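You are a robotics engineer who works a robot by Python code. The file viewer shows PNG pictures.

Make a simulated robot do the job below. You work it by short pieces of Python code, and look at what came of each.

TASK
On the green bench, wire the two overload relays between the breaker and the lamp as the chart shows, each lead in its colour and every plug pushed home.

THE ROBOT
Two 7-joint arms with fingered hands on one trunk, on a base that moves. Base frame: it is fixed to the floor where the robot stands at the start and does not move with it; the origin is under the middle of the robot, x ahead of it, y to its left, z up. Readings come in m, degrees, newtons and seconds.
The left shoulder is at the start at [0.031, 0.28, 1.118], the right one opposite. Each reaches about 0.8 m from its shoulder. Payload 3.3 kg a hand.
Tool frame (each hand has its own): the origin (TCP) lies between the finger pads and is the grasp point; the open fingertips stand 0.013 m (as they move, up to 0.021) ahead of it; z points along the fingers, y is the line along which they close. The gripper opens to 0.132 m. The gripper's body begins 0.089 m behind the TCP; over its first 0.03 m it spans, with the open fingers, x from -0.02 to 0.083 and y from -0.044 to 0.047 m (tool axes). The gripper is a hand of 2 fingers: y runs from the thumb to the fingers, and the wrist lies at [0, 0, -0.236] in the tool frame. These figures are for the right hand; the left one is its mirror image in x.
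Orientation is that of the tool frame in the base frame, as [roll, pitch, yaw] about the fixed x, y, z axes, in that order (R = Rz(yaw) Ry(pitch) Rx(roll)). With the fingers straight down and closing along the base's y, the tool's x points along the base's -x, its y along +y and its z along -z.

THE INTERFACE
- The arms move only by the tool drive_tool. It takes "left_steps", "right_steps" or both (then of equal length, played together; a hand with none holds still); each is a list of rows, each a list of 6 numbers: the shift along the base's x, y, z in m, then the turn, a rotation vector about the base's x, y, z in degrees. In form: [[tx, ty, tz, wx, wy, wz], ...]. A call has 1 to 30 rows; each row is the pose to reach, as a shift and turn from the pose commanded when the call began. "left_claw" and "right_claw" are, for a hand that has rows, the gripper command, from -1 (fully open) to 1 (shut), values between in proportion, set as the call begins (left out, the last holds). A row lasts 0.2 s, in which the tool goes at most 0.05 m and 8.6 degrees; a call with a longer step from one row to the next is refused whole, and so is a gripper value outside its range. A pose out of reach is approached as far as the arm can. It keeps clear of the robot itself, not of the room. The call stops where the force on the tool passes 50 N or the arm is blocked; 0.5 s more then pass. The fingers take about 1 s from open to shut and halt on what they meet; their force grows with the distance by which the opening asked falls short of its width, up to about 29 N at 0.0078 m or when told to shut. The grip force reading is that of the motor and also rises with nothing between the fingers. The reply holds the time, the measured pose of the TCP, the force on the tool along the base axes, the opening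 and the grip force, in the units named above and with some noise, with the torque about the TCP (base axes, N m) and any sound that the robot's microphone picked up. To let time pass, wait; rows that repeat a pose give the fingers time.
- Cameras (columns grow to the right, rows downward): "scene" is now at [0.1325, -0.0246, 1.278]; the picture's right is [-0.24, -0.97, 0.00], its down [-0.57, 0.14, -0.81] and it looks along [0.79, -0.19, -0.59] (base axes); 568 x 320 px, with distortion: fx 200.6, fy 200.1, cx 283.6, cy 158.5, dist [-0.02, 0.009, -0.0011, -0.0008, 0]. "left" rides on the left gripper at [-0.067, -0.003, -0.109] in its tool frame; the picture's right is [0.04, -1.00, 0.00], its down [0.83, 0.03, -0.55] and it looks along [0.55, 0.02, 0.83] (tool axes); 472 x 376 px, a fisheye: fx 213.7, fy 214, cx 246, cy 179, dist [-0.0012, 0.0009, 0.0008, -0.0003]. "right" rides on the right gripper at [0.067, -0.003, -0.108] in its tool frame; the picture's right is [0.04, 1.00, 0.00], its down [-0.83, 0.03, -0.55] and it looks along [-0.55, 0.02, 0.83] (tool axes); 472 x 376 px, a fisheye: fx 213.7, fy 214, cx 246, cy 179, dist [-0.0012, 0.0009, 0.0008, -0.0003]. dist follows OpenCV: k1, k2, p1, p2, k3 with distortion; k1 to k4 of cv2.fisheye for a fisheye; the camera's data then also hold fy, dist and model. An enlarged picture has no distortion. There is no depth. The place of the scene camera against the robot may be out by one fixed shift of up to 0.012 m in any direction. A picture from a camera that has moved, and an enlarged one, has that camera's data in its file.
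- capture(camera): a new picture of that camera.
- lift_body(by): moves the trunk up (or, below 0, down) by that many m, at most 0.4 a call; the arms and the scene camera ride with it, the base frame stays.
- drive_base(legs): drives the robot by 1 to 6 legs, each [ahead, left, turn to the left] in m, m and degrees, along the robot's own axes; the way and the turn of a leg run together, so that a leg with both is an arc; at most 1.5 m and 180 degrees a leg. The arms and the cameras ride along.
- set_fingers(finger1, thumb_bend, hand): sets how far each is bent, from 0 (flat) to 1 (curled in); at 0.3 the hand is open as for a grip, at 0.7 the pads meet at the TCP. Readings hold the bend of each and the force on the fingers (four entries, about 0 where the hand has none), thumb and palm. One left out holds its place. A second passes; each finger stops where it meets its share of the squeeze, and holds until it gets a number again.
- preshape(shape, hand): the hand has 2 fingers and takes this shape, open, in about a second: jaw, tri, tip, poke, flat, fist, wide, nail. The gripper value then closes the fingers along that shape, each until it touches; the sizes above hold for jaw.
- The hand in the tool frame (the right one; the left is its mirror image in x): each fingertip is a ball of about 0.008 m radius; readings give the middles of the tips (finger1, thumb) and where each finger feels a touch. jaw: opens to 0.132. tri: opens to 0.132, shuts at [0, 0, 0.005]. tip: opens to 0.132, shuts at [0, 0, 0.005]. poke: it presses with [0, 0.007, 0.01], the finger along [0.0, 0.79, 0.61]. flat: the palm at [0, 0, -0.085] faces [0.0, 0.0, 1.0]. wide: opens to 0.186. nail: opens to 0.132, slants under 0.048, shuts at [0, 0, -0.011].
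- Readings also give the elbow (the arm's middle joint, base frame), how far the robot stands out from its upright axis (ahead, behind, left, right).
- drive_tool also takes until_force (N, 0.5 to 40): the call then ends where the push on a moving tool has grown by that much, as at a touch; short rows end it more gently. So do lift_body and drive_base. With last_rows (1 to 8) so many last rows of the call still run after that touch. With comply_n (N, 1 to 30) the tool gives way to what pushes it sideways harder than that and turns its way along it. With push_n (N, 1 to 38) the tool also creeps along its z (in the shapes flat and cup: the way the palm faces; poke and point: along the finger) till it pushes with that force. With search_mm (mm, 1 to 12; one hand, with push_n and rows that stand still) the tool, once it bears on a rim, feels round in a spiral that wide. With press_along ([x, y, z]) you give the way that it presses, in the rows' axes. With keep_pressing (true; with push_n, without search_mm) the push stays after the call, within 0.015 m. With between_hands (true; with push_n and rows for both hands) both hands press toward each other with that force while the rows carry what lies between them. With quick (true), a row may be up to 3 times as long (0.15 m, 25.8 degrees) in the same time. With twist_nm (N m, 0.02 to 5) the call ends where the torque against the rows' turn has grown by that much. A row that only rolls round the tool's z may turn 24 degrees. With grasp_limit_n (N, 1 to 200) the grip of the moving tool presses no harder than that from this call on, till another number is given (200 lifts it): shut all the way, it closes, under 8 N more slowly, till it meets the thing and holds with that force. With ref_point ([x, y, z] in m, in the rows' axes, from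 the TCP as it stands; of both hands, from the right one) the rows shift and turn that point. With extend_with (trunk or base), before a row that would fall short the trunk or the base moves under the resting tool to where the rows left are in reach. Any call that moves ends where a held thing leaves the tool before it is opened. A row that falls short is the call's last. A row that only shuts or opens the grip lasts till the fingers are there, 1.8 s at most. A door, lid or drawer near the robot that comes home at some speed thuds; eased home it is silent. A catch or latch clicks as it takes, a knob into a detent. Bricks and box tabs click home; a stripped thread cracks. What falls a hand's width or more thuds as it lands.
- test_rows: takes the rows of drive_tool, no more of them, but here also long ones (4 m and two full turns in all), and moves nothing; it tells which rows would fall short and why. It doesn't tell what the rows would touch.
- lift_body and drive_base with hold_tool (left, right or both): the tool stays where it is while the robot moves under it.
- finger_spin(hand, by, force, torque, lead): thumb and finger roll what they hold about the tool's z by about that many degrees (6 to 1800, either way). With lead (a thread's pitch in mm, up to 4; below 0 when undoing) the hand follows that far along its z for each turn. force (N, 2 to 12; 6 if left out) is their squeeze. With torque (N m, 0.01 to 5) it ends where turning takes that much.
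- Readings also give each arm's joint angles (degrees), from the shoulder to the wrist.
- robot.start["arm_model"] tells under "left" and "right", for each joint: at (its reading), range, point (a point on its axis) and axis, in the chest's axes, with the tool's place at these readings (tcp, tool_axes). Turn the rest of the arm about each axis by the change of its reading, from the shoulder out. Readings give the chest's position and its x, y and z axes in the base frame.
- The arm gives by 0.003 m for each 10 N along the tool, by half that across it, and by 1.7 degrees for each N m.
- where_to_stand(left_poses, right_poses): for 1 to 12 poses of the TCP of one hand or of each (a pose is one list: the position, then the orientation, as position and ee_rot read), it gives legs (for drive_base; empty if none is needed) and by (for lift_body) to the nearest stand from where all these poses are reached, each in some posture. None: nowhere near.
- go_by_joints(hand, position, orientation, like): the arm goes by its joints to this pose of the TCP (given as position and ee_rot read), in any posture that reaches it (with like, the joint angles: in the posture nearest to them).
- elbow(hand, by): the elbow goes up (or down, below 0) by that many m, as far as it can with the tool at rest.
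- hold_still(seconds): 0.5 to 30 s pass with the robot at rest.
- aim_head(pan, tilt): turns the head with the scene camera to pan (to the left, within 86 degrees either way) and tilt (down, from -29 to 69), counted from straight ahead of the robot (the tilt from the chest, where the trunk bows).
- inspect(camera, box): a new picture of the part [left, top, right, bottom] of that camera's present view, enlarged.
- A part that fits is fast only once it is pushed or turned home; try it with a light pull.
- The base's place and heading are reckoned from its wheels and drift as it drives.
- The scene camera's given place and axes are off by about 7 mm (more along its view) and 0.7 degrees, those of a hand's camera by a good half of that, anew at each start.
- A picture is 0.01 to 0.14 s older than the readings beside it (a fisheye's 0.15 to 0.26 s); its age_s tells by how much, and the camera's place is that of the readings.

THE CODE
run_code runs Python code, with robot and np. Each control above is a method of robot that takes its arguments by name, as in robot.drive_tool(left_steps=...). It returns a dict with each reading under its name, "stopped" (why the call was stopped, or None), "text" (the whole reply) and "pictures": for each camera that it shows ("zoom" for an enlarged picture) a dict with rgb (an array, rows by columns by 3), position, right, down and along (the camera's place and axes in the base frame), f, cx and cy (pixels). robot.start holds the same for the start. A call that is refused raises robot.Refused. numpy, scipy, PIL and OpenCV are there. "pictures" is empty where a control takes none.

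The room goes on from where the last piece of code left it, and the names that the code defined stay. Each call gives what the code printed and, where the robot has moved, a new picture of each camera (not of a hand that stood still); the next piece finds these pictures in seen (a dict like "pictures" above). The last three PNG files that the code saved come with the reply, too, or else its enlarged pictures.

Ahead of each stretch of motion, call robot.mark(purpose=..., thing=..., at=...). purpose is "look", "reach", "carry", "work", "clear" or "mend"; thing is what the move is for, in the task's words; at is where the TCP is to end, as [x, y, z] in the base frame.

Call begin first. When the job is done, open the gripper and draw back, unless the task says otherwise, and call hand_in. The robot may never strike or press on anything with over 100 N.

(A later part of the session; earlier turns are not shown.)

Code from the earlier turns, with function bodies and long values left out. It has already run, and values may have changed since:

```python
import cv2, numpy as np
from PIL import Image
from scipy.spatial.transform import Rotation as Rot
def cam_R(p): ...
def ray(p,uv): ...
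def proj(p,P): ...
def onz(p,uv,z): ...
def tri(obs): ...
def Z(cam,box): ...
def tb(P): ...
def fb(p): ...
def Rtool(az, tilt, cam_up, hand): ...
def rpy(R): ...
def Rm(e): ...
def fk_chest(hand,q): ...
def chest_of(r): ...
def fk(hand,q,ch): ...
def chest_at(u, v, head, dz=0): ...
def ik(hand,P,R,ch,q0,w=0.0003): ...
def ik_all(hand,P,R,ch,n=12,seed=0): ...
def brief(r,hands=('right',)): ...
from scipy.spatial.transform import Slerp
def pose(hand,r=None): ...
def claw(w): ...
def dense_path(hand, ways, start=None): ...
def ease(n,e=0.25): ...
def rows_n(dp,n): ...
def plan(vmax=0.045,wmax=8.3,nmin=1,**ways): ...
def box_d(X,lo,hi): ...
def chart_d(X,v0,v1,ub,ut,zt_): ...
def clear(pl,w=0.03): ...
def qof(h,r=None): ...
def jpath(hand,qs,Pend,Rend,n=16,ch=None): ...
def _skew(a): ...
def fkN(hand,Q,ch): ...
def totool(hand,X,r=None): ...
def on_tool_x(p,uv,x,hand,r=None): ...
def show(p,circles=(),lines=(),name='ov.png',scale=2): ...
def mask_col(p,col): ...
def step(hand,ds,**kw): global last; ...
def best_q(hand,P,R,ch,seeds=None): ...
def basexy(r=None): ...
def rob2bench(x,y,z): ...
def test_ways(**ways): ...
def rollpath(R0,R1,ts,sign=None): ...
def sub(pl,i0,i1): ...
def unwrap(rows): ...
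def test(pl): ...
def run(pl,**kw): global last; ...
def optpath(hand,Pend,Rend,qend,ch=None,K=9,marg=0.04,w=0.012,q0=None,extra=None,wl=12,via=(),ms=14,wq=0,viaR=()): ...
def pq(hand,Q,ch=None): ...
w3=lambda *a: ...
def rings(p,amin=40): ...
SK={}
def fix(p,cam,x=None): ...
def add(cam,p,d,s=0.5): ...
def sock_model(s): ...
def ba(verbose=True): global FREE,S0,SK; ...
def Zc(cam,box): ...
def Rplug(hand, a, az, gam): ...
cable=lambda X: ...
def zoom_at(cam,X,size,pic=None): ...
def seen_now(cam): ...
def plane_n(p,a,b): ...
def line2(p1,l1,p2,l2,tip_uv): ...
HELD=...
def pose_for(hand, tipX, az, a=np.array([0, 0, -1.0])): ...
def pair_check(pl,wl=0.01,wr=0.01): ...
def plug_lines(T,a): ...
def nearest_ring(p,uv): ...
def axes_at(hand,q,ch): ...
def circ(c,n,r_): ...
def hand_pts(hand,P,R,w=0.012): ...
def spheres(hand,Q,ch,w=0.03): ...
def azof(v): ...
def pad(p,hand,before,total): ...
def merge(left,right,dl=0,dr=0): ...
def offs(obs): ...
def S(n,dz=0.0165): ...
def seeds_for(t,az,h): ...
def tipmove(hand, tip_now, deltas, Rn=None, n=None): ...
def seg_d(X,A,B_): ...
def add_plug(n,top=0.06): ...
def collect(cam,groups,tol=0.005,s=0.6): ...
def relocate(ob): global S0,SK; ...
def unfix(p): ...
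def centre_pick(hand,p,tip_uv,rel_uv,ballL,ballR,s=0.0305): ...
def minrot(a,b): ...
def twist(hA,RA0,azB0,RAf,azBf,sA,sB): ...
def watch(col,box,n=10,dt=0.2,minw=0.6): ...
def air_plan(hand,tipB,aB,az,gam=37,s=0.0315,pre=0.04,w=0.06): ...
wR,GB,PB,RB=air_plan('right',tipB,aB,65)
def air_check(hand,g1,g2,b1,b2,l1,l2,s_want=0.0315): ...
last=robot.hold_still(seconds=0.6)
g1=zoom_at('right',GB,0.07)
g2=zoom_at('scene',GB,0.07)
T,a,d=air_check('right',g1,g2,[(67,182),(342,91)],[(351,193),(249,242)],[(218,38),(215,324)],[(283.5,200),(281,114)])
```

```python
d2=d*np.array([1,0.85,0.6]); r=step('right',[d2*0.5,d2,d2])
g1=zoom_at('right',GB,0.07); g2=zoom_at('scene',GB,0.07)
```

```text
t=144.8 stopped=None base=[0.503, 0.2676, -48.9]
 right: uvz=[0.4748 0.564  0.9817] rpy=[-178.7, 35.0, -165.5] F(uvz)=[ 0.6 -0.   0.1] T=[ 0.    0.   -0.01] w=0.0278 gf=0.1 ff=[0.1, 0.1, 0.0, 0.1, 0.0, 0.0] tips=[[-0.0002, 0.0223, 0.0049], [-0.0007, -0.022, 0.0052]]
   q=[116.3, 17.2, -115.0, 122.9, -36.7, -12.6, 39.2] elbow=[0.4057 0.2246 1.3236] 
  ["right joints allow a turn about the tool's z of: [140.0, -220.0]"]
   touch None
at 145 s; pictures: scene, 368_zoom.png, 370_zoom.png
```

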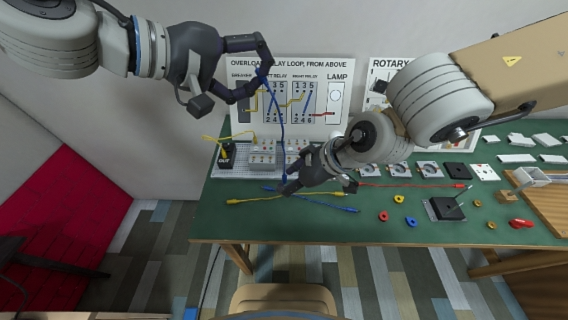

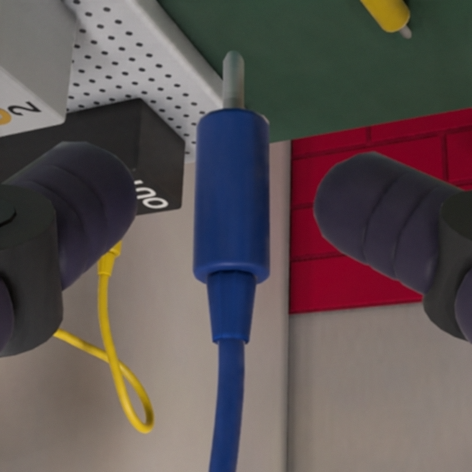

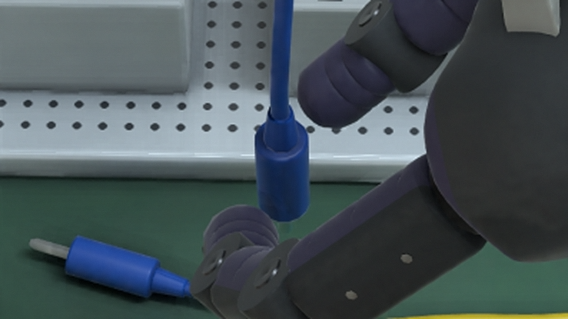

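```python
T,a,d=air_check('right',g1,g2,[(84,194),(334,91)],[(367,205),(241.5,242)],[(233,50),(231,336)],[(283.5,200),(281,114)])
r=step('right',[d,d])
r=step('right',[[0,0,0]]*2,right_claw=1.0,grasp_limit_n=15)
g1=zoom_at('right',GB,0.07); g2=zoom_at('scene',GB,0.07)
for p_,n_ in ((g1,'o1.png'),(g2,'o2.png')): Image.fromarray(p_['rgb']).save(n_)
```

```text
balls [-0.0006 -0.022   0.0066] [-0.0008  0.0225  0.0063] [0.0006 0.0006] [0.0005 0.0005]
tip [0.0151 0.0013 0.0301] dir [ 0.5781 -0.0113  0.8159] [ 0.0248 -0.0176 -0.9995]
from tip 0.0291966239836788 move tool [-0.0024  0.0015 -0.0011] bench [-0.0008  0.0019  0.0023]
t=145.4 stopped=None base=[0.503, 0.2676, -48.9]
 right: uvz=[0.4721 0.5641 0.9842] rpy=[-178.7, 35.3, -165.5] F(uvz)=[-0.8 -0.3  0.1] T=[ 0.05 -0.    0.  ] w=0.0278 gf=0.1 ff=[0.0, 0.1, 0.0, 0.0, 0.1, 0.0] tips=[[-0.0002, 0.0223, 0.0049], [-0.0007, -0.022, 0.0052]]
   q=[116.7, 16.9, -114.7, 123.3, -37.1, -12.7, 40.1] elbow=[0.4074 0.226  1.3222] 
  ["right joints allow a turn about the tool's z of: [140.0, -220.0]"]
   touch None
t=147.1 stopped=None base=[0.503, 0.2676, -48.9]
 right: uvz=[0.4722 0.564  0.9842] rpy=[-178.7, 35.3, -165.5] F(uvz)=[-0.4 -0.2  0.3] T=[0.04 0.   0.03] w=0.0092 gf=6.8 ff=[9.5, 0.1, 0.1, 0.0, 9.3, 0.1] tips=[[0.0, 0.0118, 0.0056], [-0.0003, -0.0112, 0.0043]]
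   q=[116.7, 16.9, -114.7, 123.2, -37.0, -12.7, 40.1] elbow=[0.4074 0.226  1.3222] 
  ["right joints allow a turn about the tool's z of: [140.0, -220.0]"]
   touch [[0.0, 0.0059, 0.0052], [-0.0011, -0.006, 0.0051]]
at 147 s; pictures: scene, right, o1.png, o2.png
```

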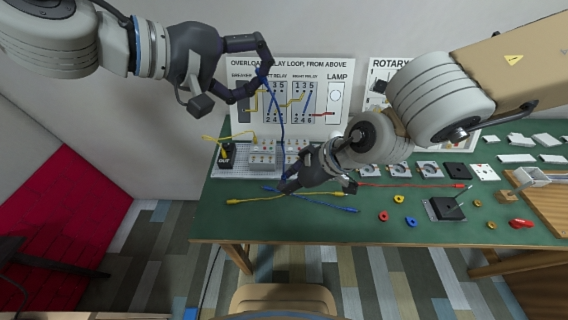

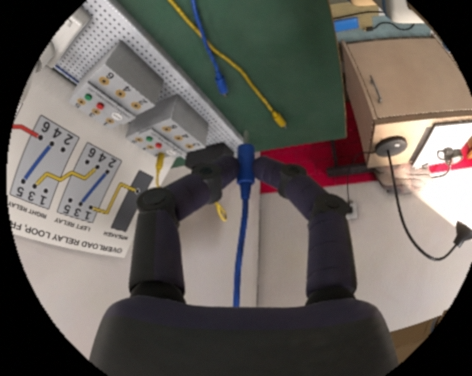

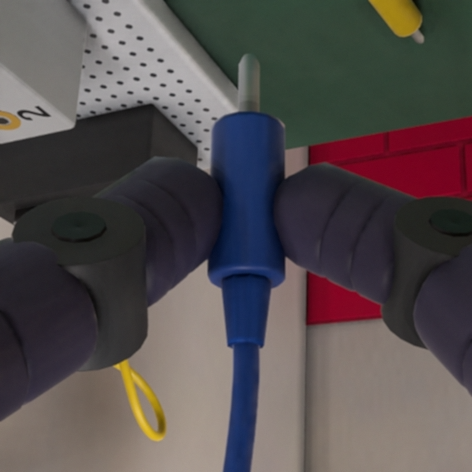

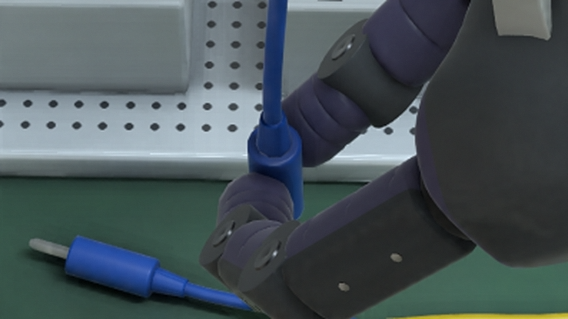

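```python
T,a=line2(g1,[(249,54),(245,342)],g2,[(276,185),(273,118)],(249,54)); at=a@pose('right')[1]; print(totool('right',T),at)
tt=totool('right',T); ball=np.array([0,0,0.0045]); s_=(tt-np.array([-0.0007,0,0.0065]))@at; print('grip from tip',s_)
HELD['right']=dict(tip=ball+at*s_+[0,0.0003,0],a=at)
HELD['left']=dict(tip=np.array([0.030,-0.003,-0.008]),a=np.array([0.997,-0.08,0.]))
def carry2(hB,sB,azB,hA,tipA,azA,lift=0.012,viaB=None,viaA=None):
    PBf,RBf=pose_for(hB,SK[sB]+[0,0,lift],azB); PAf,RAf=pose_for(hA,tipA,azA); ch=chest_of(last)
    qA,e,m=best_q(hA,PAf,RAf,ch,seeds=[[20,20,-40,100,10,0,110]]); print('A',qA.round(0),round(e,4),round(m))
    Q,c=optpath(hA,PAf,RAf,qA,K=8,marg=0.02,via=viaA or ()); wA=jpath(hA,Q,PAf,RAf,n=16)
    P,R=pose(hB); sl=Slerp([0,1],Rot.from_matrix([R,RBf]))
    wB=[(P+(PBf-P)*[f_,f_,0]+[0,0,h_-P[2]],sl(f_).as_matrix()) for f_,h_ in (viaB or [(0.45,max(P[2],PBf[2]+0.04)),(0.9,PBf[2]+0.025)])]+[(PBf,RBf)]
    pl=plan(vmax=0.035,**{hA:wA,hB:wB}); pair_check(pl); clear(pl,0.01); return pl,PBf
pl,PBf=carry2('right','L3',42,'left',fb([0.55,0.675,0.905]),-28,viaA=[(4,fb([0.545,0.66,1.06]),w3(30,30,10))]); test(pl)
```

```text
[0.0155 0.0013 0.0328] [ 0.5899 -0.006   0.8075]
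grip from tip 0.030811827251667638
A [ -1.  23. -37. 112.  10.  -8. 101.] 0.0 32
hand gap, relief distance, cord needed: [(0.111, 0.19, 0.202), (0.08, 0.164, 0.185), (0.053, 0.135, 0.168), (0.044, 0.111, 0.155), (0.018, 0.1, 0.151), (0.014, 0.102, 0.156), (0.026, 0.113, 0.166), (0.042, 0.125, 0.176), (0.05, 0.131, 0.182)]
left clear {'Lrelay': (0.052, 16, 0), 'loop1': (0.055, 13, 4)}
right clear {'Lrelay': (0.035, 16, 1), 'Lmid': (0.027, 16, 0), 'Rmid': (0.057, 16, 3), 'plugL1': (0.004, 16, 0), 'loop1': (0.005, 16, 2)}
17 rows: ['every row is in reach', 'left fingertips at the last pose, as now bent (base frame): [[0.88, 0.001, 0.937], [0.859, -0.003, 0.935]]']
at 147 s; pictures: scene
```

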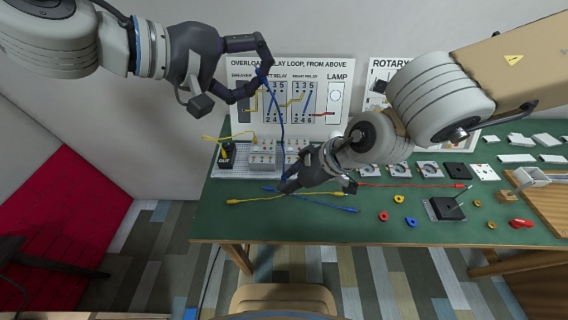

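```python
def carry2(hB,sB,azB,hA,tipA,azA,lift=0.012,viaB=None,viaA=None):
    PBf,RBf=pose_for(hB,SK[sB]+[0,0,lift],azB); PAf,RAf=pose_for(hA,tipA,azA); ch=chest_of(last)
    qA,e,m=best_q(hA,PAf,RAf,ch,seeds=[[20,20,-40,100,10,0,110]]); print('A',qA.round(0),round(e,4),round(m))
    Q,c=optpath(hA,PAf,RAf,qA,K=8,marg=0.02,via=viaA or ()); wA=jpath(hA,Q,PAf,RAf,n=16)
    P,R=pose(hB); sl=Slerp([0,1],Rot.from_matrix([R,RBf]))
    wB=[(fb(p_),sl((i+1)/(len(viaB)+0.6)).as_matrix()) for i,p_ in enumerate(viaB)]+[(PBf,RBf)]
    return wA,wB,PBf
wA,wB,PBf=carry2('right','L3',48,'left',fb([0.555,0.69,0.905]),-35,viaB=[[0.57,0.585,0.98],[0.655,0.62,0.955]],viaA=[(2,fb([0.535,0.645,1.135]),w3(30,30,10)),(4,fb([0.54,0.685,1.07]),w3(30,40,10))])
pl=merge((wA,dict(vmax=0.033)),(wB,dict(vmax=0.024)),0,0); pair_check(pl); clear(pl,0.01)
if test(pl): print(len(pl['left']['P']))
```

```text
A [  2.  30. -34. 109.   1.  -3. 110.] 0.0 35
hand gap, relief distance, cord needed: [(0.111, 0.191, 0.203), (0.085, 0.171, 0.195), (0.075, 0.158, 0.194), (0.076, 0.157, 0.203), (0.075, 0.163, 0.215), (0.065, 0.158, 0.211), (0.051, 0.145, 0.198), (0.049, 0.134, 0.185), (0.053, 0.131, 0.182)]
left clear {'Lrelay': (0.051, 16, 0), 'plugOUT': (0.055, 15, 4), 'loop1': (0.041, 13, 4)}
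right clear {'Lrelay': (0.035, 12, 1), 'Lmid': (0.027, 16, 0), 'Rmid': (0.059, 16, 3), 'plugL1': (0.005, 12, 0), 'loop1': (0.008, 16, 2)}
17 rows: ['every row is in reach', 'left fingertips at the last pose, as now bent (base frame): [[0.895, 0.005, 0.937], [0.874, 0.004, 0.935]]']
17
at 147 s; pictures: scene
```

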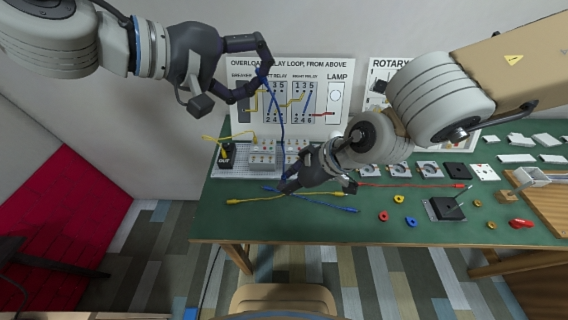

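```python
pl=merge((wA,dict(vmax=0.033)),(wB,dict(vmax=0.0185)),0,1); pair_check(pl)
if test(pl):
    robot.mark(purpose='carry',thing='blue lead to socket 3 of the left relay',at=list(PBf))
    r=run(pl)
    X=SK['L3']+[0,0,0.025]; g1=zoom_at('right',X,0.08); g2=zoom_at('left',X,0.08); g3=zoom_at('scene',X,0.08)
```

```text
hand gap, relief distance, cord needed: [(0.117, 0.193, 0.204), (0.1, 0.174, 0.192), (0.086, 0.154, 0.182), (0.087, 0.14, 0.177), (0.07, 0.131, 0.175), (0.058, 0.126, 0.174), (0.055, 0.125, 0.175), (0.056, 0.126, 0.177), (0.054, 0.129, 0.18)]
18 rows: ['every row is in reach', 'left fingertips at the last pose, as now bent (base frame): [[0.895, 0.005, 0.937], [0.874, 0.004, 0.935]]']
t=151.7 stopped=None base=[0.503, 0.2676, -48.9]
 left: uvz=[0.5607 0.686  0.935 ] rpy=[88.8, 85.2, 2.7] F(uvz)=[-0.2  0.1 -0.3] T=[-0.01 -0.01  0.02] w=0.0059 gf=18.2 ff=[15.1, 0.1, 0.0, 0.0, 14.8, 0.1] tips=[[0.0001, 0.0095, -0.0117], [0.0008, -0.0119, -0.0118]]
   q=[34.5, 44.7, -89.7, 108.4, 42.2, -7.2, 126.1] elbow=[0.242  1.0297 1.0259]
 right: uvz=[0.6759 0.6433 0.9251] rpy=[179.7, 36.0, 176.4] F(uvz)=[-0.1  0.2 -0.7] T=[ 0.03 -0.01  0.05] w=0.0083 gf=7.1 ff=[6.2, 0.0, 0.0, 0.1, 6.0, 0.1] tips=[[0.0, 0.0118, 0.0056], [-0.0006, -0.0123, 0.0036]]
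   q=[97.3, -9.6, -119.5, 53.2, -34.0, 7.6, 29.1] elbow=[0.4232 0.3613 1.2276] 
  ["left joints allow a turn about the tool's z of: [310.0, -50.0]", "right joints allow a turn about the tool's z of: [230.0, -220.0]"]
   touch left [[0.0009, 0.0042, -0.0074], [0.0, -0.0063, -0.0092]]
   touch right [[-0.0011, 0.0066, 0.0047], [-0.0012, -0.0068, 0.0043]]
at 152 s; pictures: scene, right, left, 386_zoom.png, 388_zoom.png, 390_zoom.png
```

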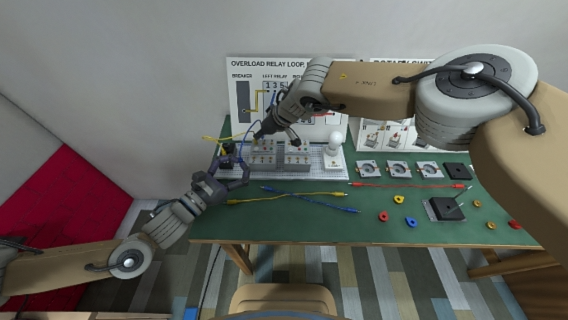

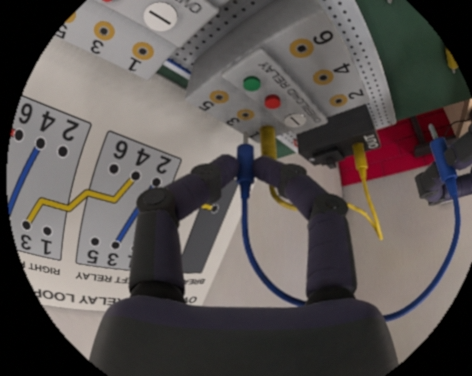

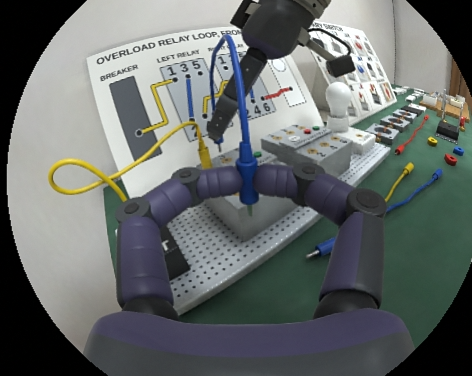

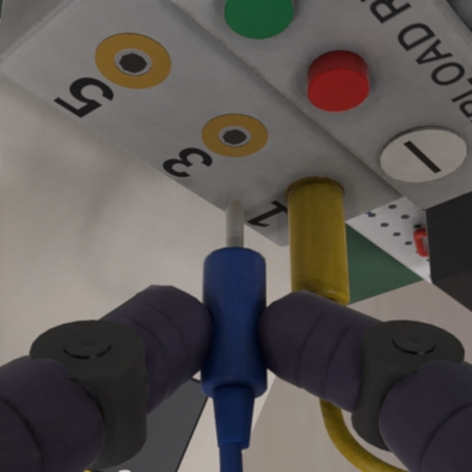

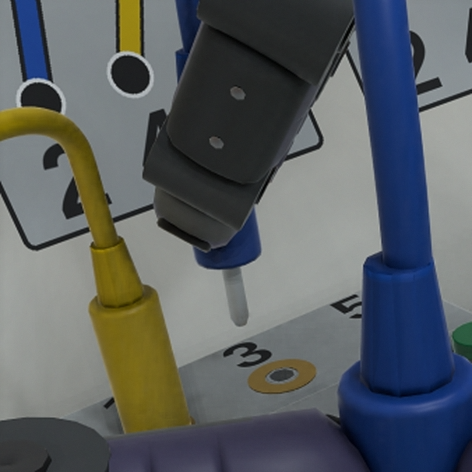

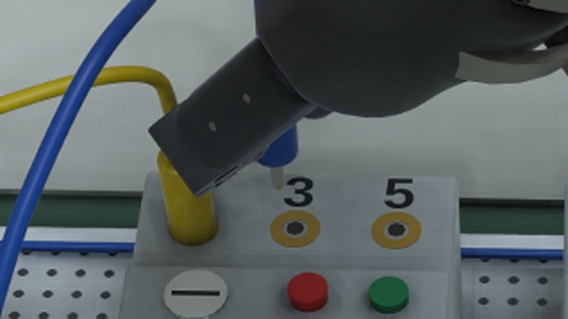

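```python
o1=(g1,(235,200.5),(235,135));o2=(g2,(242,324.5),(282,376));o3=(g3,(277,188),(295,229))
d,Sx,Tx=offs([o1,o2]); d3,_,_=offs([o1,o2,o3])
T,a=line2(g1,[(235,200),(233,445)],g2,[(242,325),(227,250)],(235,200)); print(tb(a),a@pose('right')[1],totool('right',T))
T,a=line2(g1,[(235,200),(233,445)],g3,[(277,189),(277.5,150)],(235,200)); print(tb(a),a@pose('right')[1],totool('right',T))
```

```text
socket [0.6766 0.644  0.8796] [0.0008 0.0008] tip [0.6798 0.6482 0.891 ] [0.0008 0.0008] tip-socket [0.0032 0.0042 0.0114]
socket [0.677  0.6445 0.8798] [0.0003 0.0013 0.0011] tip [0.6802 0.6486 0.8911] [0.0003 0.0013 0.001 ] tip-socket [0.0033 0.0041 0.0113]
[ 0.0153  0.0087 -0.9998] [ 0.5741 -0.0097  0.8187] [0.0147 0.     0.0303]
[ 0.0929  0.0986 -0.9908] [ 0.4728 -0.0064  0.8812] [0.0138 0.0001 0.0326]
at 152 s; pictures: none, as the robot has not moved
```

```python
T,a=line2(g1,[(235,200),(233,445)],g2,[(242,325),(191,52)],(235,200)); print(tb(a),a@pose('right')[1],totool('right',T))
show(g1,lines=plug_lines(T,a),name='o1.png',scale=1);show(g2,lines=plug_lines(T,a),name='o2.png',scale=2);show(g3,lines=plug_lines(T,a),name='o3.png',scale=2)
```

```text
[ 0.0232  0.0178 -0.9996] [ 0.5642 -0.0094  0.8256] [0.0147 0.     0.0303]
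at 152 s; pictures: o1.png, o2.png, o3.png
```

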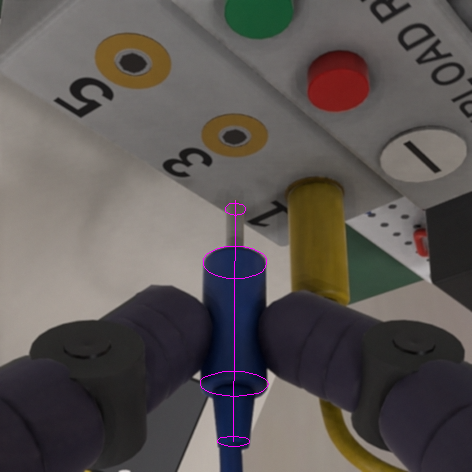

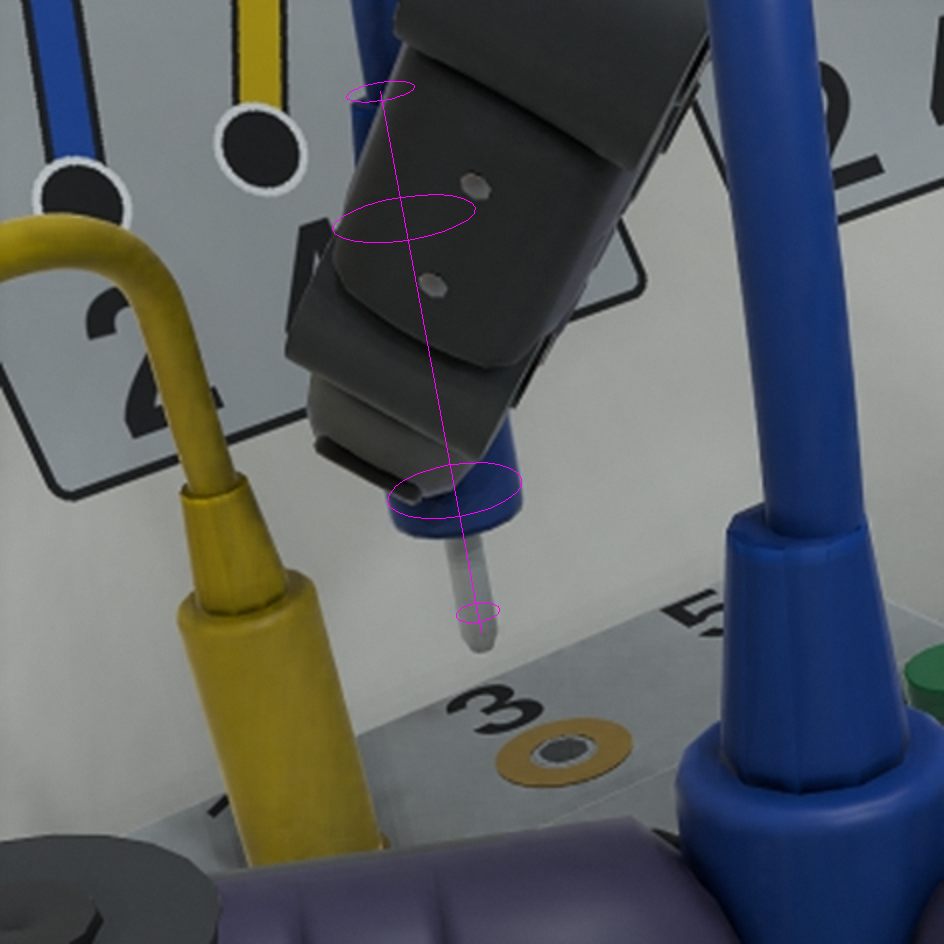

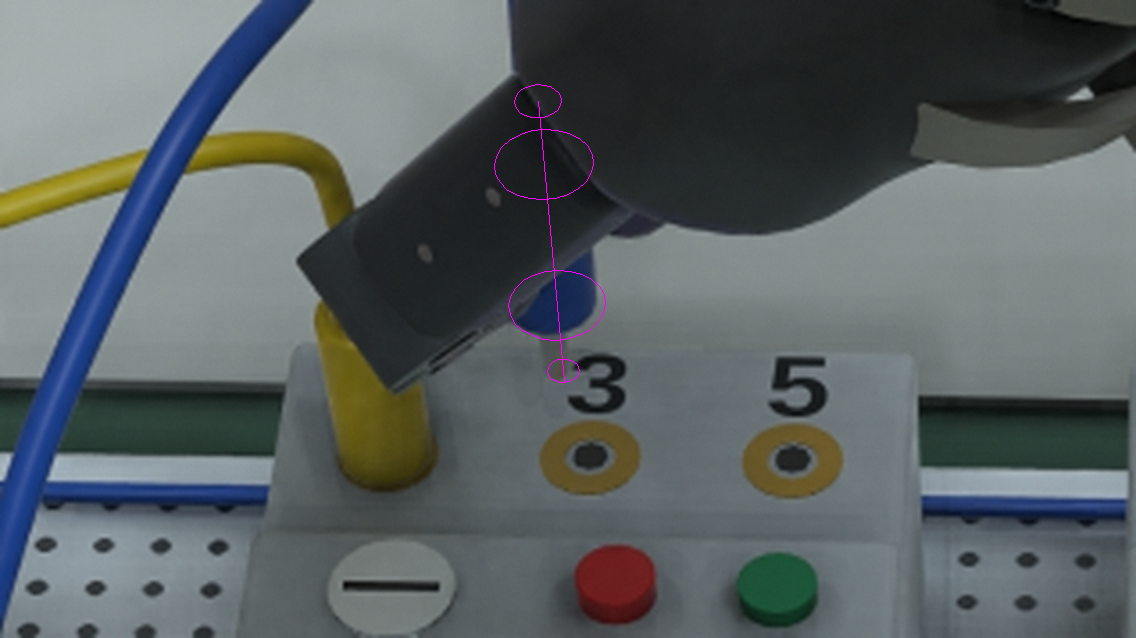

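```python
robot.mark(purpose='work',thing='blue plug into socket 3 of the left relay',at=list(pose('right')[0]-[0,0,0.025]))
dd=np.array([-d[0],-d[1],-d[2]+0.004]); r=step('right',[dd*[0.6,0.6,0.4],dd,dd])
X=SK['L3']+[0,0,0.012]; g1=zoom_at('right',X,0.05); g2=zoom_at('left',X,0.05)
```

```text
t=152.6 stopped=None base=[0.5031, 0.2676, -48.9]
 right: uvz=[0.6725 0.6403 0.9171] rpy=[179.7, 36.0, 176.4] F(uvz)=[-0.1 -0.1 -0.8] T=[ 0.03  0.   -0.01] w=0.0083 gf=6.9 ff=[6.1, 0.0, 0.0, 0.0, 6.0, 0.0] tips=[[0.0, 0.0118, 0.0056], [-0.0006, -0.0123, 0.0036]]
   q=[96.7, -8.7, -119.6, 54.5, -33.5, 6.3, 28.9] elbow=[0.4218 0.3538 1.227 ] 
  ["right joints allow a turn about the tool's z of: [230.0, -220.0]"]
   touch [[-0.0012, 0.0057, 0.0042], [-0.0006, -0.0062, 0.0049]]
at 153 s; pictures: scene, right, 394_zoom.png, 396_zoom.png
```

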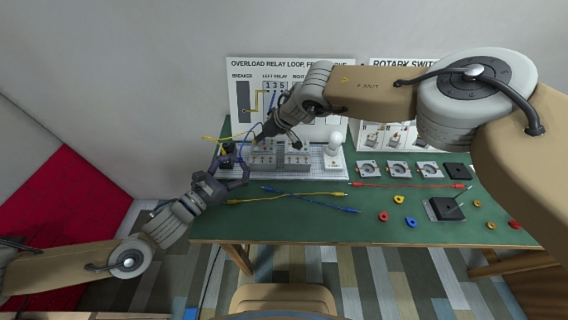

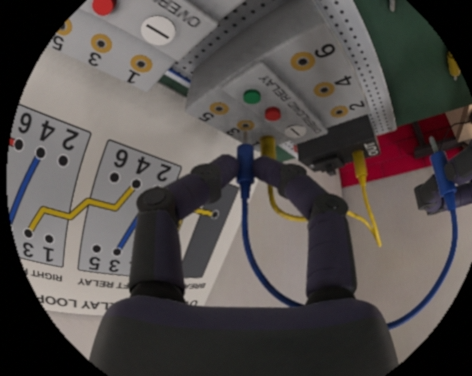

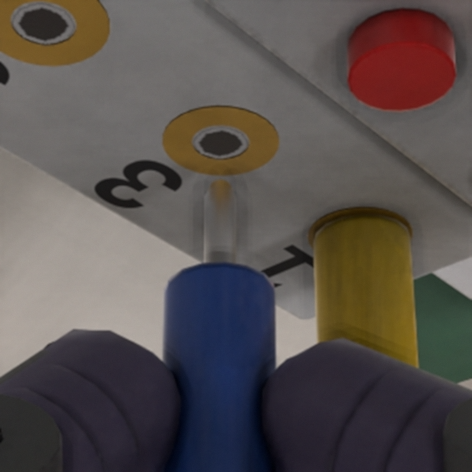

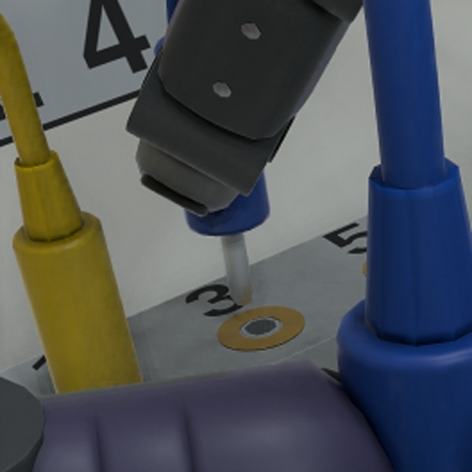

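```python
d,Sx,Tx=offs([(g1,(221,178),(221,141)),(g2,(243,303),(261,327))])
z0=tb(pose('right')[0])[2]; cx,cy=-d[0],-d[1]
r=step('right',[[cx,cy,-0.0015],[cx,cy,-0.003]]+[[cx,cy,-0.003-0.0025*i] for i in range(1,6)],until_force=6,right_claw=1.0,grasp_limit_n=24)
print('went down',z0-tb(pose('right')[0])[2])
g1=zoom_at('right',X,0.06); g2=zoom_at('left',X,0.06)
```

```text
socket [0.6781 0.6442 0.878 ] [0.0004 0.0004] tip [0.6791 0.6455 0.8822] [0.0002 0.0002] tip-socket [0.001  0.0013 0.0042]
t=154.5 stopped=None base=[0.5031, 0.2676, -48.9]
 right: uvz=[0.673  0.6386 0.9062] rpy=[179.7, 36.2, 176.4] F(uvz)=[-0.2  0.4  4.8] T=[ 0.04 -0.    0.01] w=0.0082 gf=23.9 ff=[18.4, 0.1, 0.0, 0.0, 18.5, 0.0] tips=[[-0.0006, 0.0109, 0.0047], [0.0, -0.0103, 0.0038]]
   q=[95.0, -8.6, -119.9, 54.5, -32.5, 5.0, 28.3] elbow=[0.422  0.3582 1.2164] 
  ["right joints allow a turn about the tool's z of: [230.0, -220.0]"]
   touch [[-0.0013, 0.0057, 0.0043], [-0.0014, -0.0051, 0.0047]]
went down 0.01090000000000002
at 155 s; pictures: scene, right, 400_zoom.png, 402_zoom.png
```

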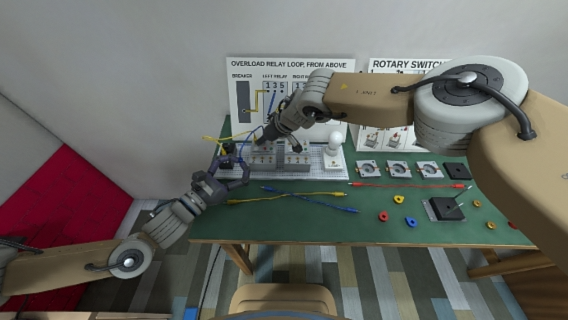

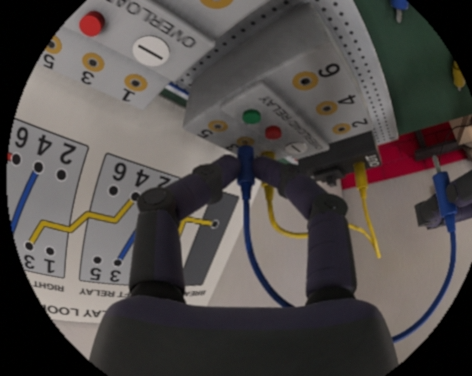

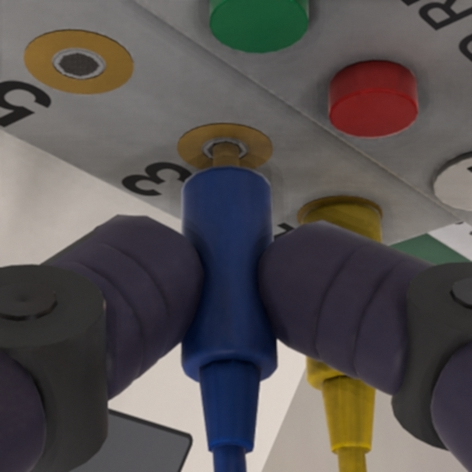

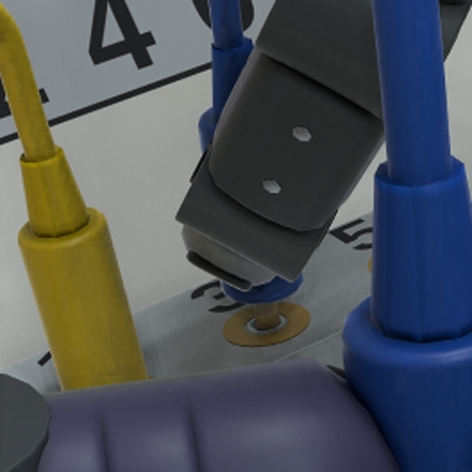

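```python
r=step('right',[[0,0,-0.0018*i] for i in range(1,7)],until_force=20)
print('went down',z0-tb(pose('right')[0])[2])
g1=zoom_at('right',X,0.06); g2=zoom_at('left',X,0.06)
```

```text
t=156.1 stopped=None base=[0.5031, 0.2676, -48.9]
 right: uvz=[0.6725 0.6387 0.8986] rpy=[179.6, 36.6, 176.3] F(uvz)=[ 0.9  0.2 12.7] T=[0.06 0.04 0.  ] w=0.0089 gf=23.6 ff=[23.6, 0.1, 0.1, 0.1, 23.6, 0.0] tips=[[0.0002, 0.0111, 0.0036], [-0.0001, -0.0096, 0.0027]]
   q=[93.7, -8.7, -120.3, 53.4, -31.5, 4.8, 27.6] elbow=[0.4243 0.355  1.2107] 
  ["right joints allow a turn about the tool's z of: [230.0, -220.0]", 'heard: snap']
   touch [[0.0, 0.0075, 0.0048], [-0.0011, -0.0051, 0.0034]]
went down 0.018500000000000072
at 156 s; pictures: scene, right, 406_zoom.png, 408_zoom.png
```

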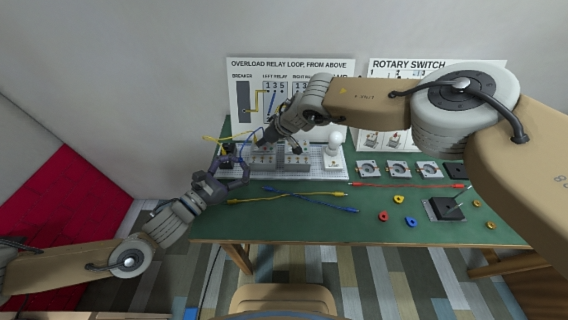

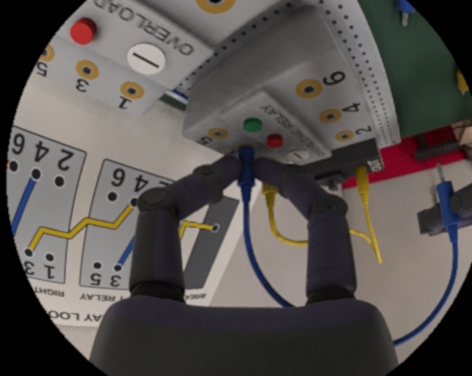

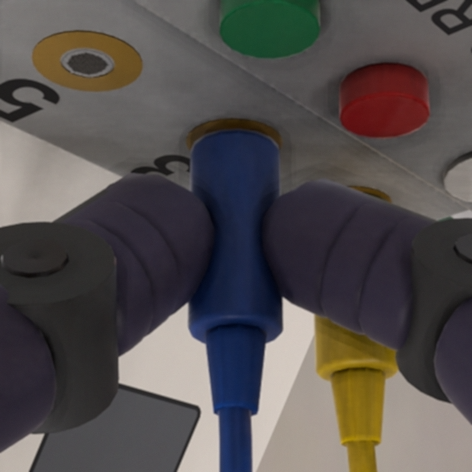

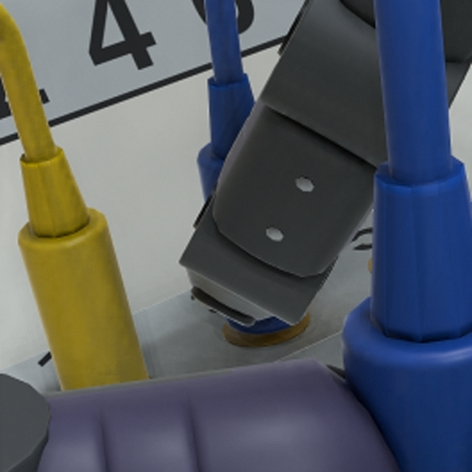

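```python
r=step('right',[[0,0,0.0035],[0,0,0.007],[0,0,0.009],[0,0,0.009]])
P,R=pose('left'); h1=Zc('left',[205,140,290,225]); h3=zoom_at('right',P-[0,0,0.005],0.075); g1=zoom_at('right',X,0.06)
```

```text
t=156.9 stopped=None base=[0.5031, 0.2676, -48.9]
 right: uvz=[0.6736 0.6386 0.8993] rpy=[179.7, 35.8, 176.3] F(uvz)=[ 4.4  1.7 -0.4] T=[-0.01 -0.02 -0.01] w=0.0086 gf=24.2 ff=[20.5, 0.0, 0.1, 0.0, 21.4, 0.0] tips=[[0.0002, 0.0111, 0.0036], [0.0002, -0.0099, 0.0037]]
   q=[94.3, -8.8, -119.9, 53.9, -32.5, 4.8, 27.8] elbow=[0.4254 0.3573 1.2129] 
  ["right joints allow a turn about the tool's z of: [230.0, -220.0]"]
   touch [[-0.0007, 0.0064, 0.0041], [-0.0012, -0.0058, 0.0039]]
at 157 s; pictures: scene, 411_zoom.png, 413_zoom.png, 415_zoom.png
```

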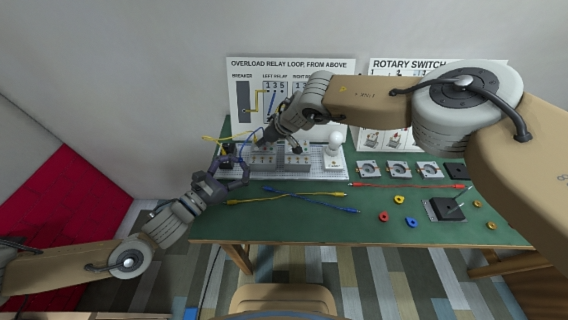

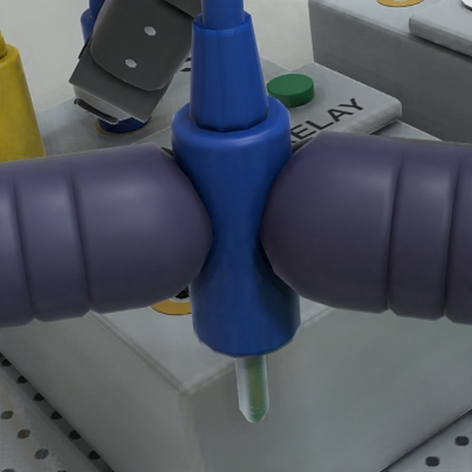

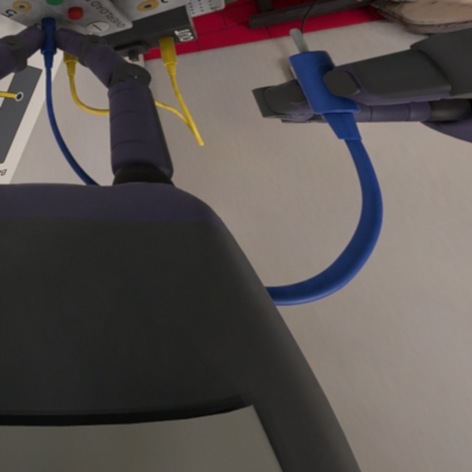

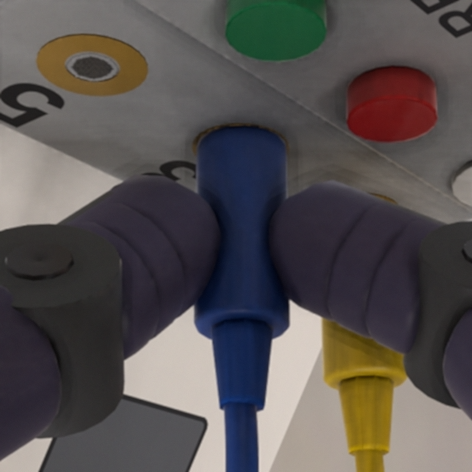

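```python
r=step('right',[[0.001,0.0004,0.0022],[0.001,0.0004,0.0022]])
T,a=line2(h1,[(255,422),(221,28)],h3,[(294,29),(352,138)],(255,422)); print(tb(a),totool('left',T),a@pose('left')[1])
show(h1,lines=plug_lines(T,a),name='o1.png',scale=1);show(h3,lines=plug_lines(T,a),name='o2.png',scale=1)
Image.fromarray(zoom_at('right',X,0.06)['rgb']).save('o3.png')
```

```text
t=157.4 stopped=None base=[0.5031, 0.2676, -48.9]
 right: uvz=[0.6737 0.6386 0.8997] rpy=[179.6, 35.8, 176.3] F(uvz)=[ 3.2  2.2 -1.5] T=[ 0.01 -0.01  0.05] w=0.0085 gf=24.1 ff=[20.2, 0.1, 0.1, 0.0, 20.5, 0.0] tips=[[0.0004, 0.0114, 0.0055], [0.0002, -0.0099, 0.0037]]
   q=[94.4, -8.8, -119.9, 53.8, -32.7, 5.1, 27.8] elbow=[0.4225 0.3585 1.2144] 
  ["right joints allow a turn about the tool's z of: [230.0, -220.0]"]
   touch [[-0.0013, 0.0053, 0.0045], [-0.0008, -0.0056, 0.0037]]
[ 0.0234  0.0479 -0.9986] [ 0.0321 -0.0013 -0.0098] [ 0.9995 -0.0294 -0.0098]
at 157 s; pictures: scene, o1.png, o2.png, o3.png
```

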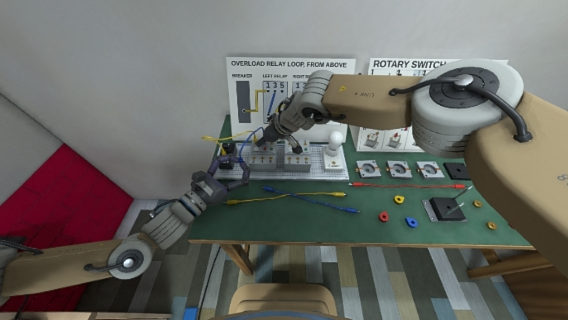

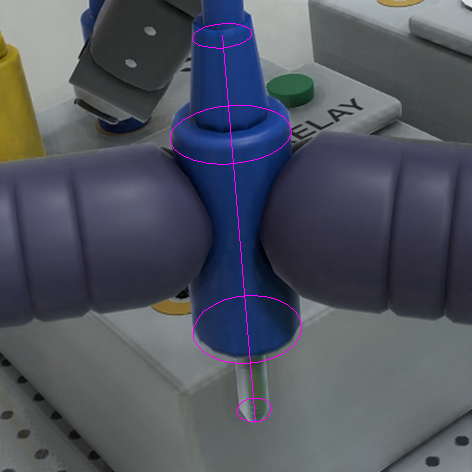

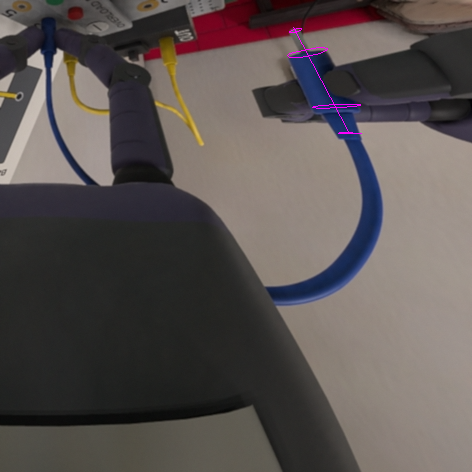

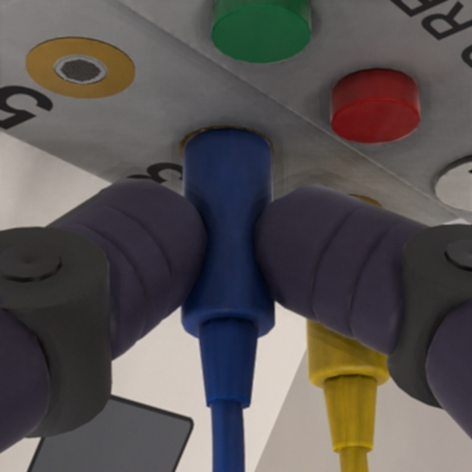

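```python
HELD['left']=dict(tip=np.array([0.0315,-0.0013,-0.0085]),a=np.array([0.9995,-0.03,0.0]))
add_plug('L3')
Pv=fb([0.585,0.525,0.975]); Rv=Rtool(72,38,False,'right')
robot.mark(purpose='clear',thing='blue plug in socket 3',at=list(Pv))
r=step('right',[[0,0,-0.001],[0,0,-0.001]],right_claw=claw(0.021))
P,R=pose('right'); wR=[(P-R[:,2]*0.035+[0,0,0.004],R),(fb([0.615,0.565,0.975]),Rtool(60,37,False,'right')),(Pv,Rv)]
PL,RL=pose_for('left',SK['L2']+[0,0,0.011],-28); P,R=pose('left')
wL=[((P+PL)/2+[0,0,0.008],Slerp([0,1],Rot.from_matrix([R,RL]))(0.5).as_matrix()),(PL,RL)]
pl=merge((wL,dict(vmax=0.016)),(wR,dict(vmax=0.035)),3,0); pair_check(pl,0.008,0.021); clear(pl,0.012)
if test(pl):
    robot.mark(purpose='carry',thing='blue plug to socket 2 of the left relay',at=list(PL))
    r=run(pl)
    X=SK['L2']+[0,0,0.025]; g1=zoom_at('left',X,0.08); g2=zoom_at('right',X,0.08); g3=zoom_at('scene',X,0.08)
```

```text
t=158.3 stopped=None base=[0.503, 0.2676, -48.9]
 right: uvz=[0.6717 0.6383 0.9029] rpy=[179.6, 36.0, 176.3] F(uvz)=[-0.1 -0.9 -0.1] T=[ 0.02 -0.02  0.02] w=0.0213 gf=0.1 ff=[0.1, 0.1, 0.0, 0.1, 0.0, 0.1] tips=[[0.0004, 0.017, 0.0053], [-0.0008, -0.0184, 0.0045]]
   q=[95.3, -9.4, -122.7, 54.2, -30.5, 6.2, 30.3] elbow=[0.4211 0.3587 1.218 ] 
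  ["right joints allow a turn about the tool's z of: [230.0, -220.0]"]
   touch None
hand gap, relief distance, cord needed: [(0.045, 0.127, 0.178), (0.072, 0.128, 0.178), (0.093, 0.136, 0.186), (0.109, 0.153, 0.205)]
left clear {'bench': (0.056, 7, 12), 'Lrelay': (0.029, 7, 3), 'Lmid': (0.023, 7, 0), 'breaker': (0.044, 7, 4), 'board': (0.058, 7, 9), 'plugL1': (0.031, 7, 0), 'plugOUT': (0.023, 7, 4), 'loop1': (0.021, 7, 2), 'plugL3': (0.042, 7, 0)}
right clear {'Lrelay': (0.03, 0, 1), 'Rrelay': (0.05, 0, 3), 'Lmid': (0.022, 0, 0), 'Rmid': (0.045, 0, 3), 'plugL1': (0.021, 0, 0), 'loop1': (0.025, 0, 2), 'plugL3': (0.006, 0, 0)}
8 rows: ['every row is in reach', 'left fingertips at the last pose, as now bent (base frame): [[0.916, -0.053, 0.923], [0.896, -0.057, 0.922]]']
t=160.4 stopped=None base=[0.503, 0.2676, -48.9]
 left: uvz=[0.623  0.6639 0.9225] rpy=[98.9, 88.4, 19.9] F(uvz)=[-0.2  0.3  0.1] T=[ 0.03 -0.03  0.  ] w=0.0059 gf=18.4 ff=[15.3, 0.0, 0.0, 0.1, 14.9, 0.0] tips=[[0.0001, 0.0095, -0.0117], [0.0008, -0.0119, -0.0118]]
   q=[36.7, 32.6, -86.1, 95.2, 42.4, -12.9, 130.7] elbow=[0.2725 0.9751 1.0035]
 right: uvz=[0.5858 0.5261 0.9734] rpy=[-179.9, 37.9, -159.1] F(uvz)=[ 0.9 -0.2 -0.2] T=[0.04 0.   0.  ] w=0.0212 gf=0.0 ff=[0.0, 0.0, 0.1, 0.0, 0.1, 0.0] tips=[[-0.0001, 0.0184, 0.0047], [0.0006, -0.0194, 0.0049]]
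   q=[111.3, 23.4, -123.1, 96.7, -24.5, 11.0, 10.6] elbow=[0.4102 0.193  1.2965] 
  ["left joints allow a turn about the tool's z of: [320.0, -90.0]", "right joints allow a turn about the tool's z of: [180.0, -190.0]"]
   touch left [[0.0001, 0.0044, -0.0076], [-0.0002, -0.0053, -0.0085]]
   touch right None
at 160 s; pictures: scene, right, left, 425_zoom.png, 427_zoom.png, 429_zoom.png
```

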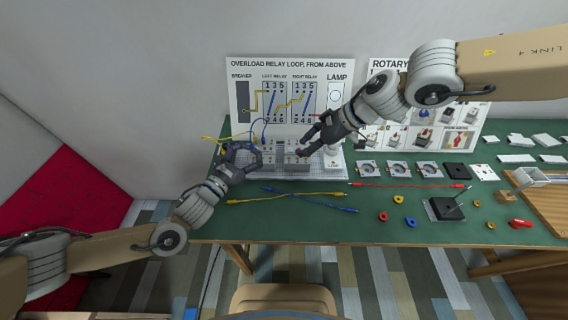

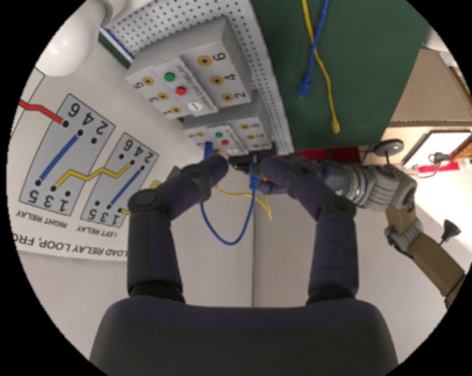

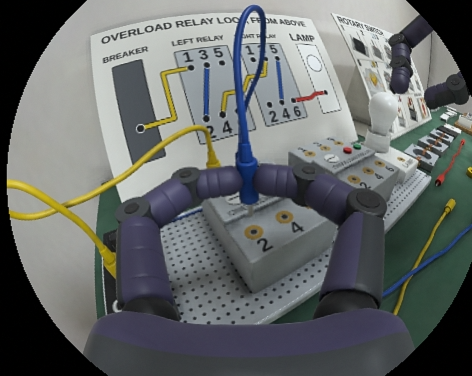

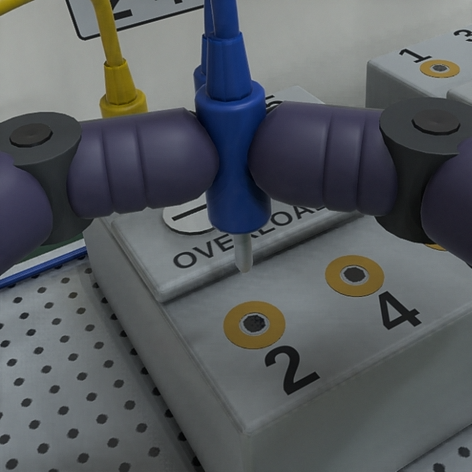

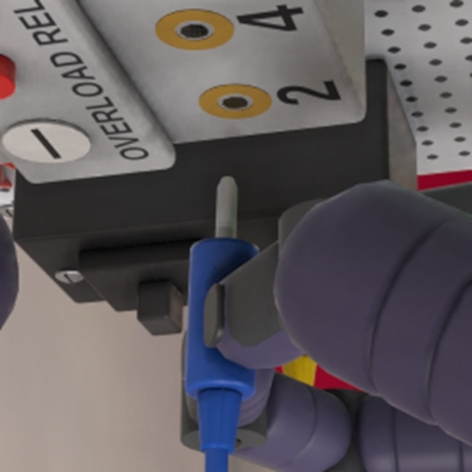

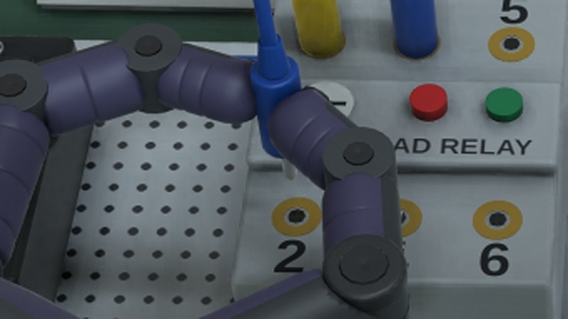

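```python
d,Sx,Tx=offs([(g1,(245,271),(254,324)),(g2,(227,178),(234,101))]); offs([(g1,(245,271),(254,324)),(g2,(227,178),(234,101)),(g3,(291,177),(297,216))])
T,a=line2(g1,[(245,272),(224,38)],g2,[(227,177),(217,448)],(245,272)); print(tb(a))
robot.mark(purpose='work',thing='blue plug into socket 2 of the left relay',at=list(pose('left')[0]-[0,0,0.025]))
dd=np.array([-d[0],-d[1],-d[2]+0.004]); r=step('left',[dd*[0.6,0.6,0.4],dd,dd])
X=SK['L2']+[0,0,0.012]; g1=zoom_at('left',X,0.05); g2=zoom_at('right',X,0.05)
```

```text
socket [0.6137 0.6686 0.8791] [0.0005 0.0005] tip [0.615  0.6691 0.8936] [0.0007 0.0007] tip-socket [0.0013 0.0005 0.0144]
socket [0.6141 0.6692 0.8795] [0.0012 0.0004 0.0013] tip [0.6154 0.6694 0.8939] [0.0013 0.0002 0.0011] tip-socket [0.0013 0.0002 0.0144]
[-0.0234  0.0067 -0.9997]
t=161.6 stopped=None base=[0.503, 0.2676, -48.9]
 left: uvz=[0.624  0.6654 0.9117] rpy=[101.1, 88.4, 22.1] F(uvz)=[-0.3 -0.3 -0.2] T=[ 0.01  0.03 -0.02] w=0.0059 gf=17.7 ff=[15.3, 0.1, 0.0, 0.0, 14.9, 0.1] tips=[[0.0001, 0.0095, -0.0117], [0.0008, -0.0119, -0.0118]]
   q=[35.7, 31.7, -86.1, 92.6, 42.6, -11.0, 131.2] elbow=[0.2673 0.972  0.9985] 
  ["left joints allow a turn about the tool's z of: [330.0, -90.0]"]
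   touch [[0.0002, 0.0043, -0.0071], [0.0005, -0.0069, -0.0094]]
at 162 s; pictures: scene, left, 433_zoom.png, 435_zoom.png
```

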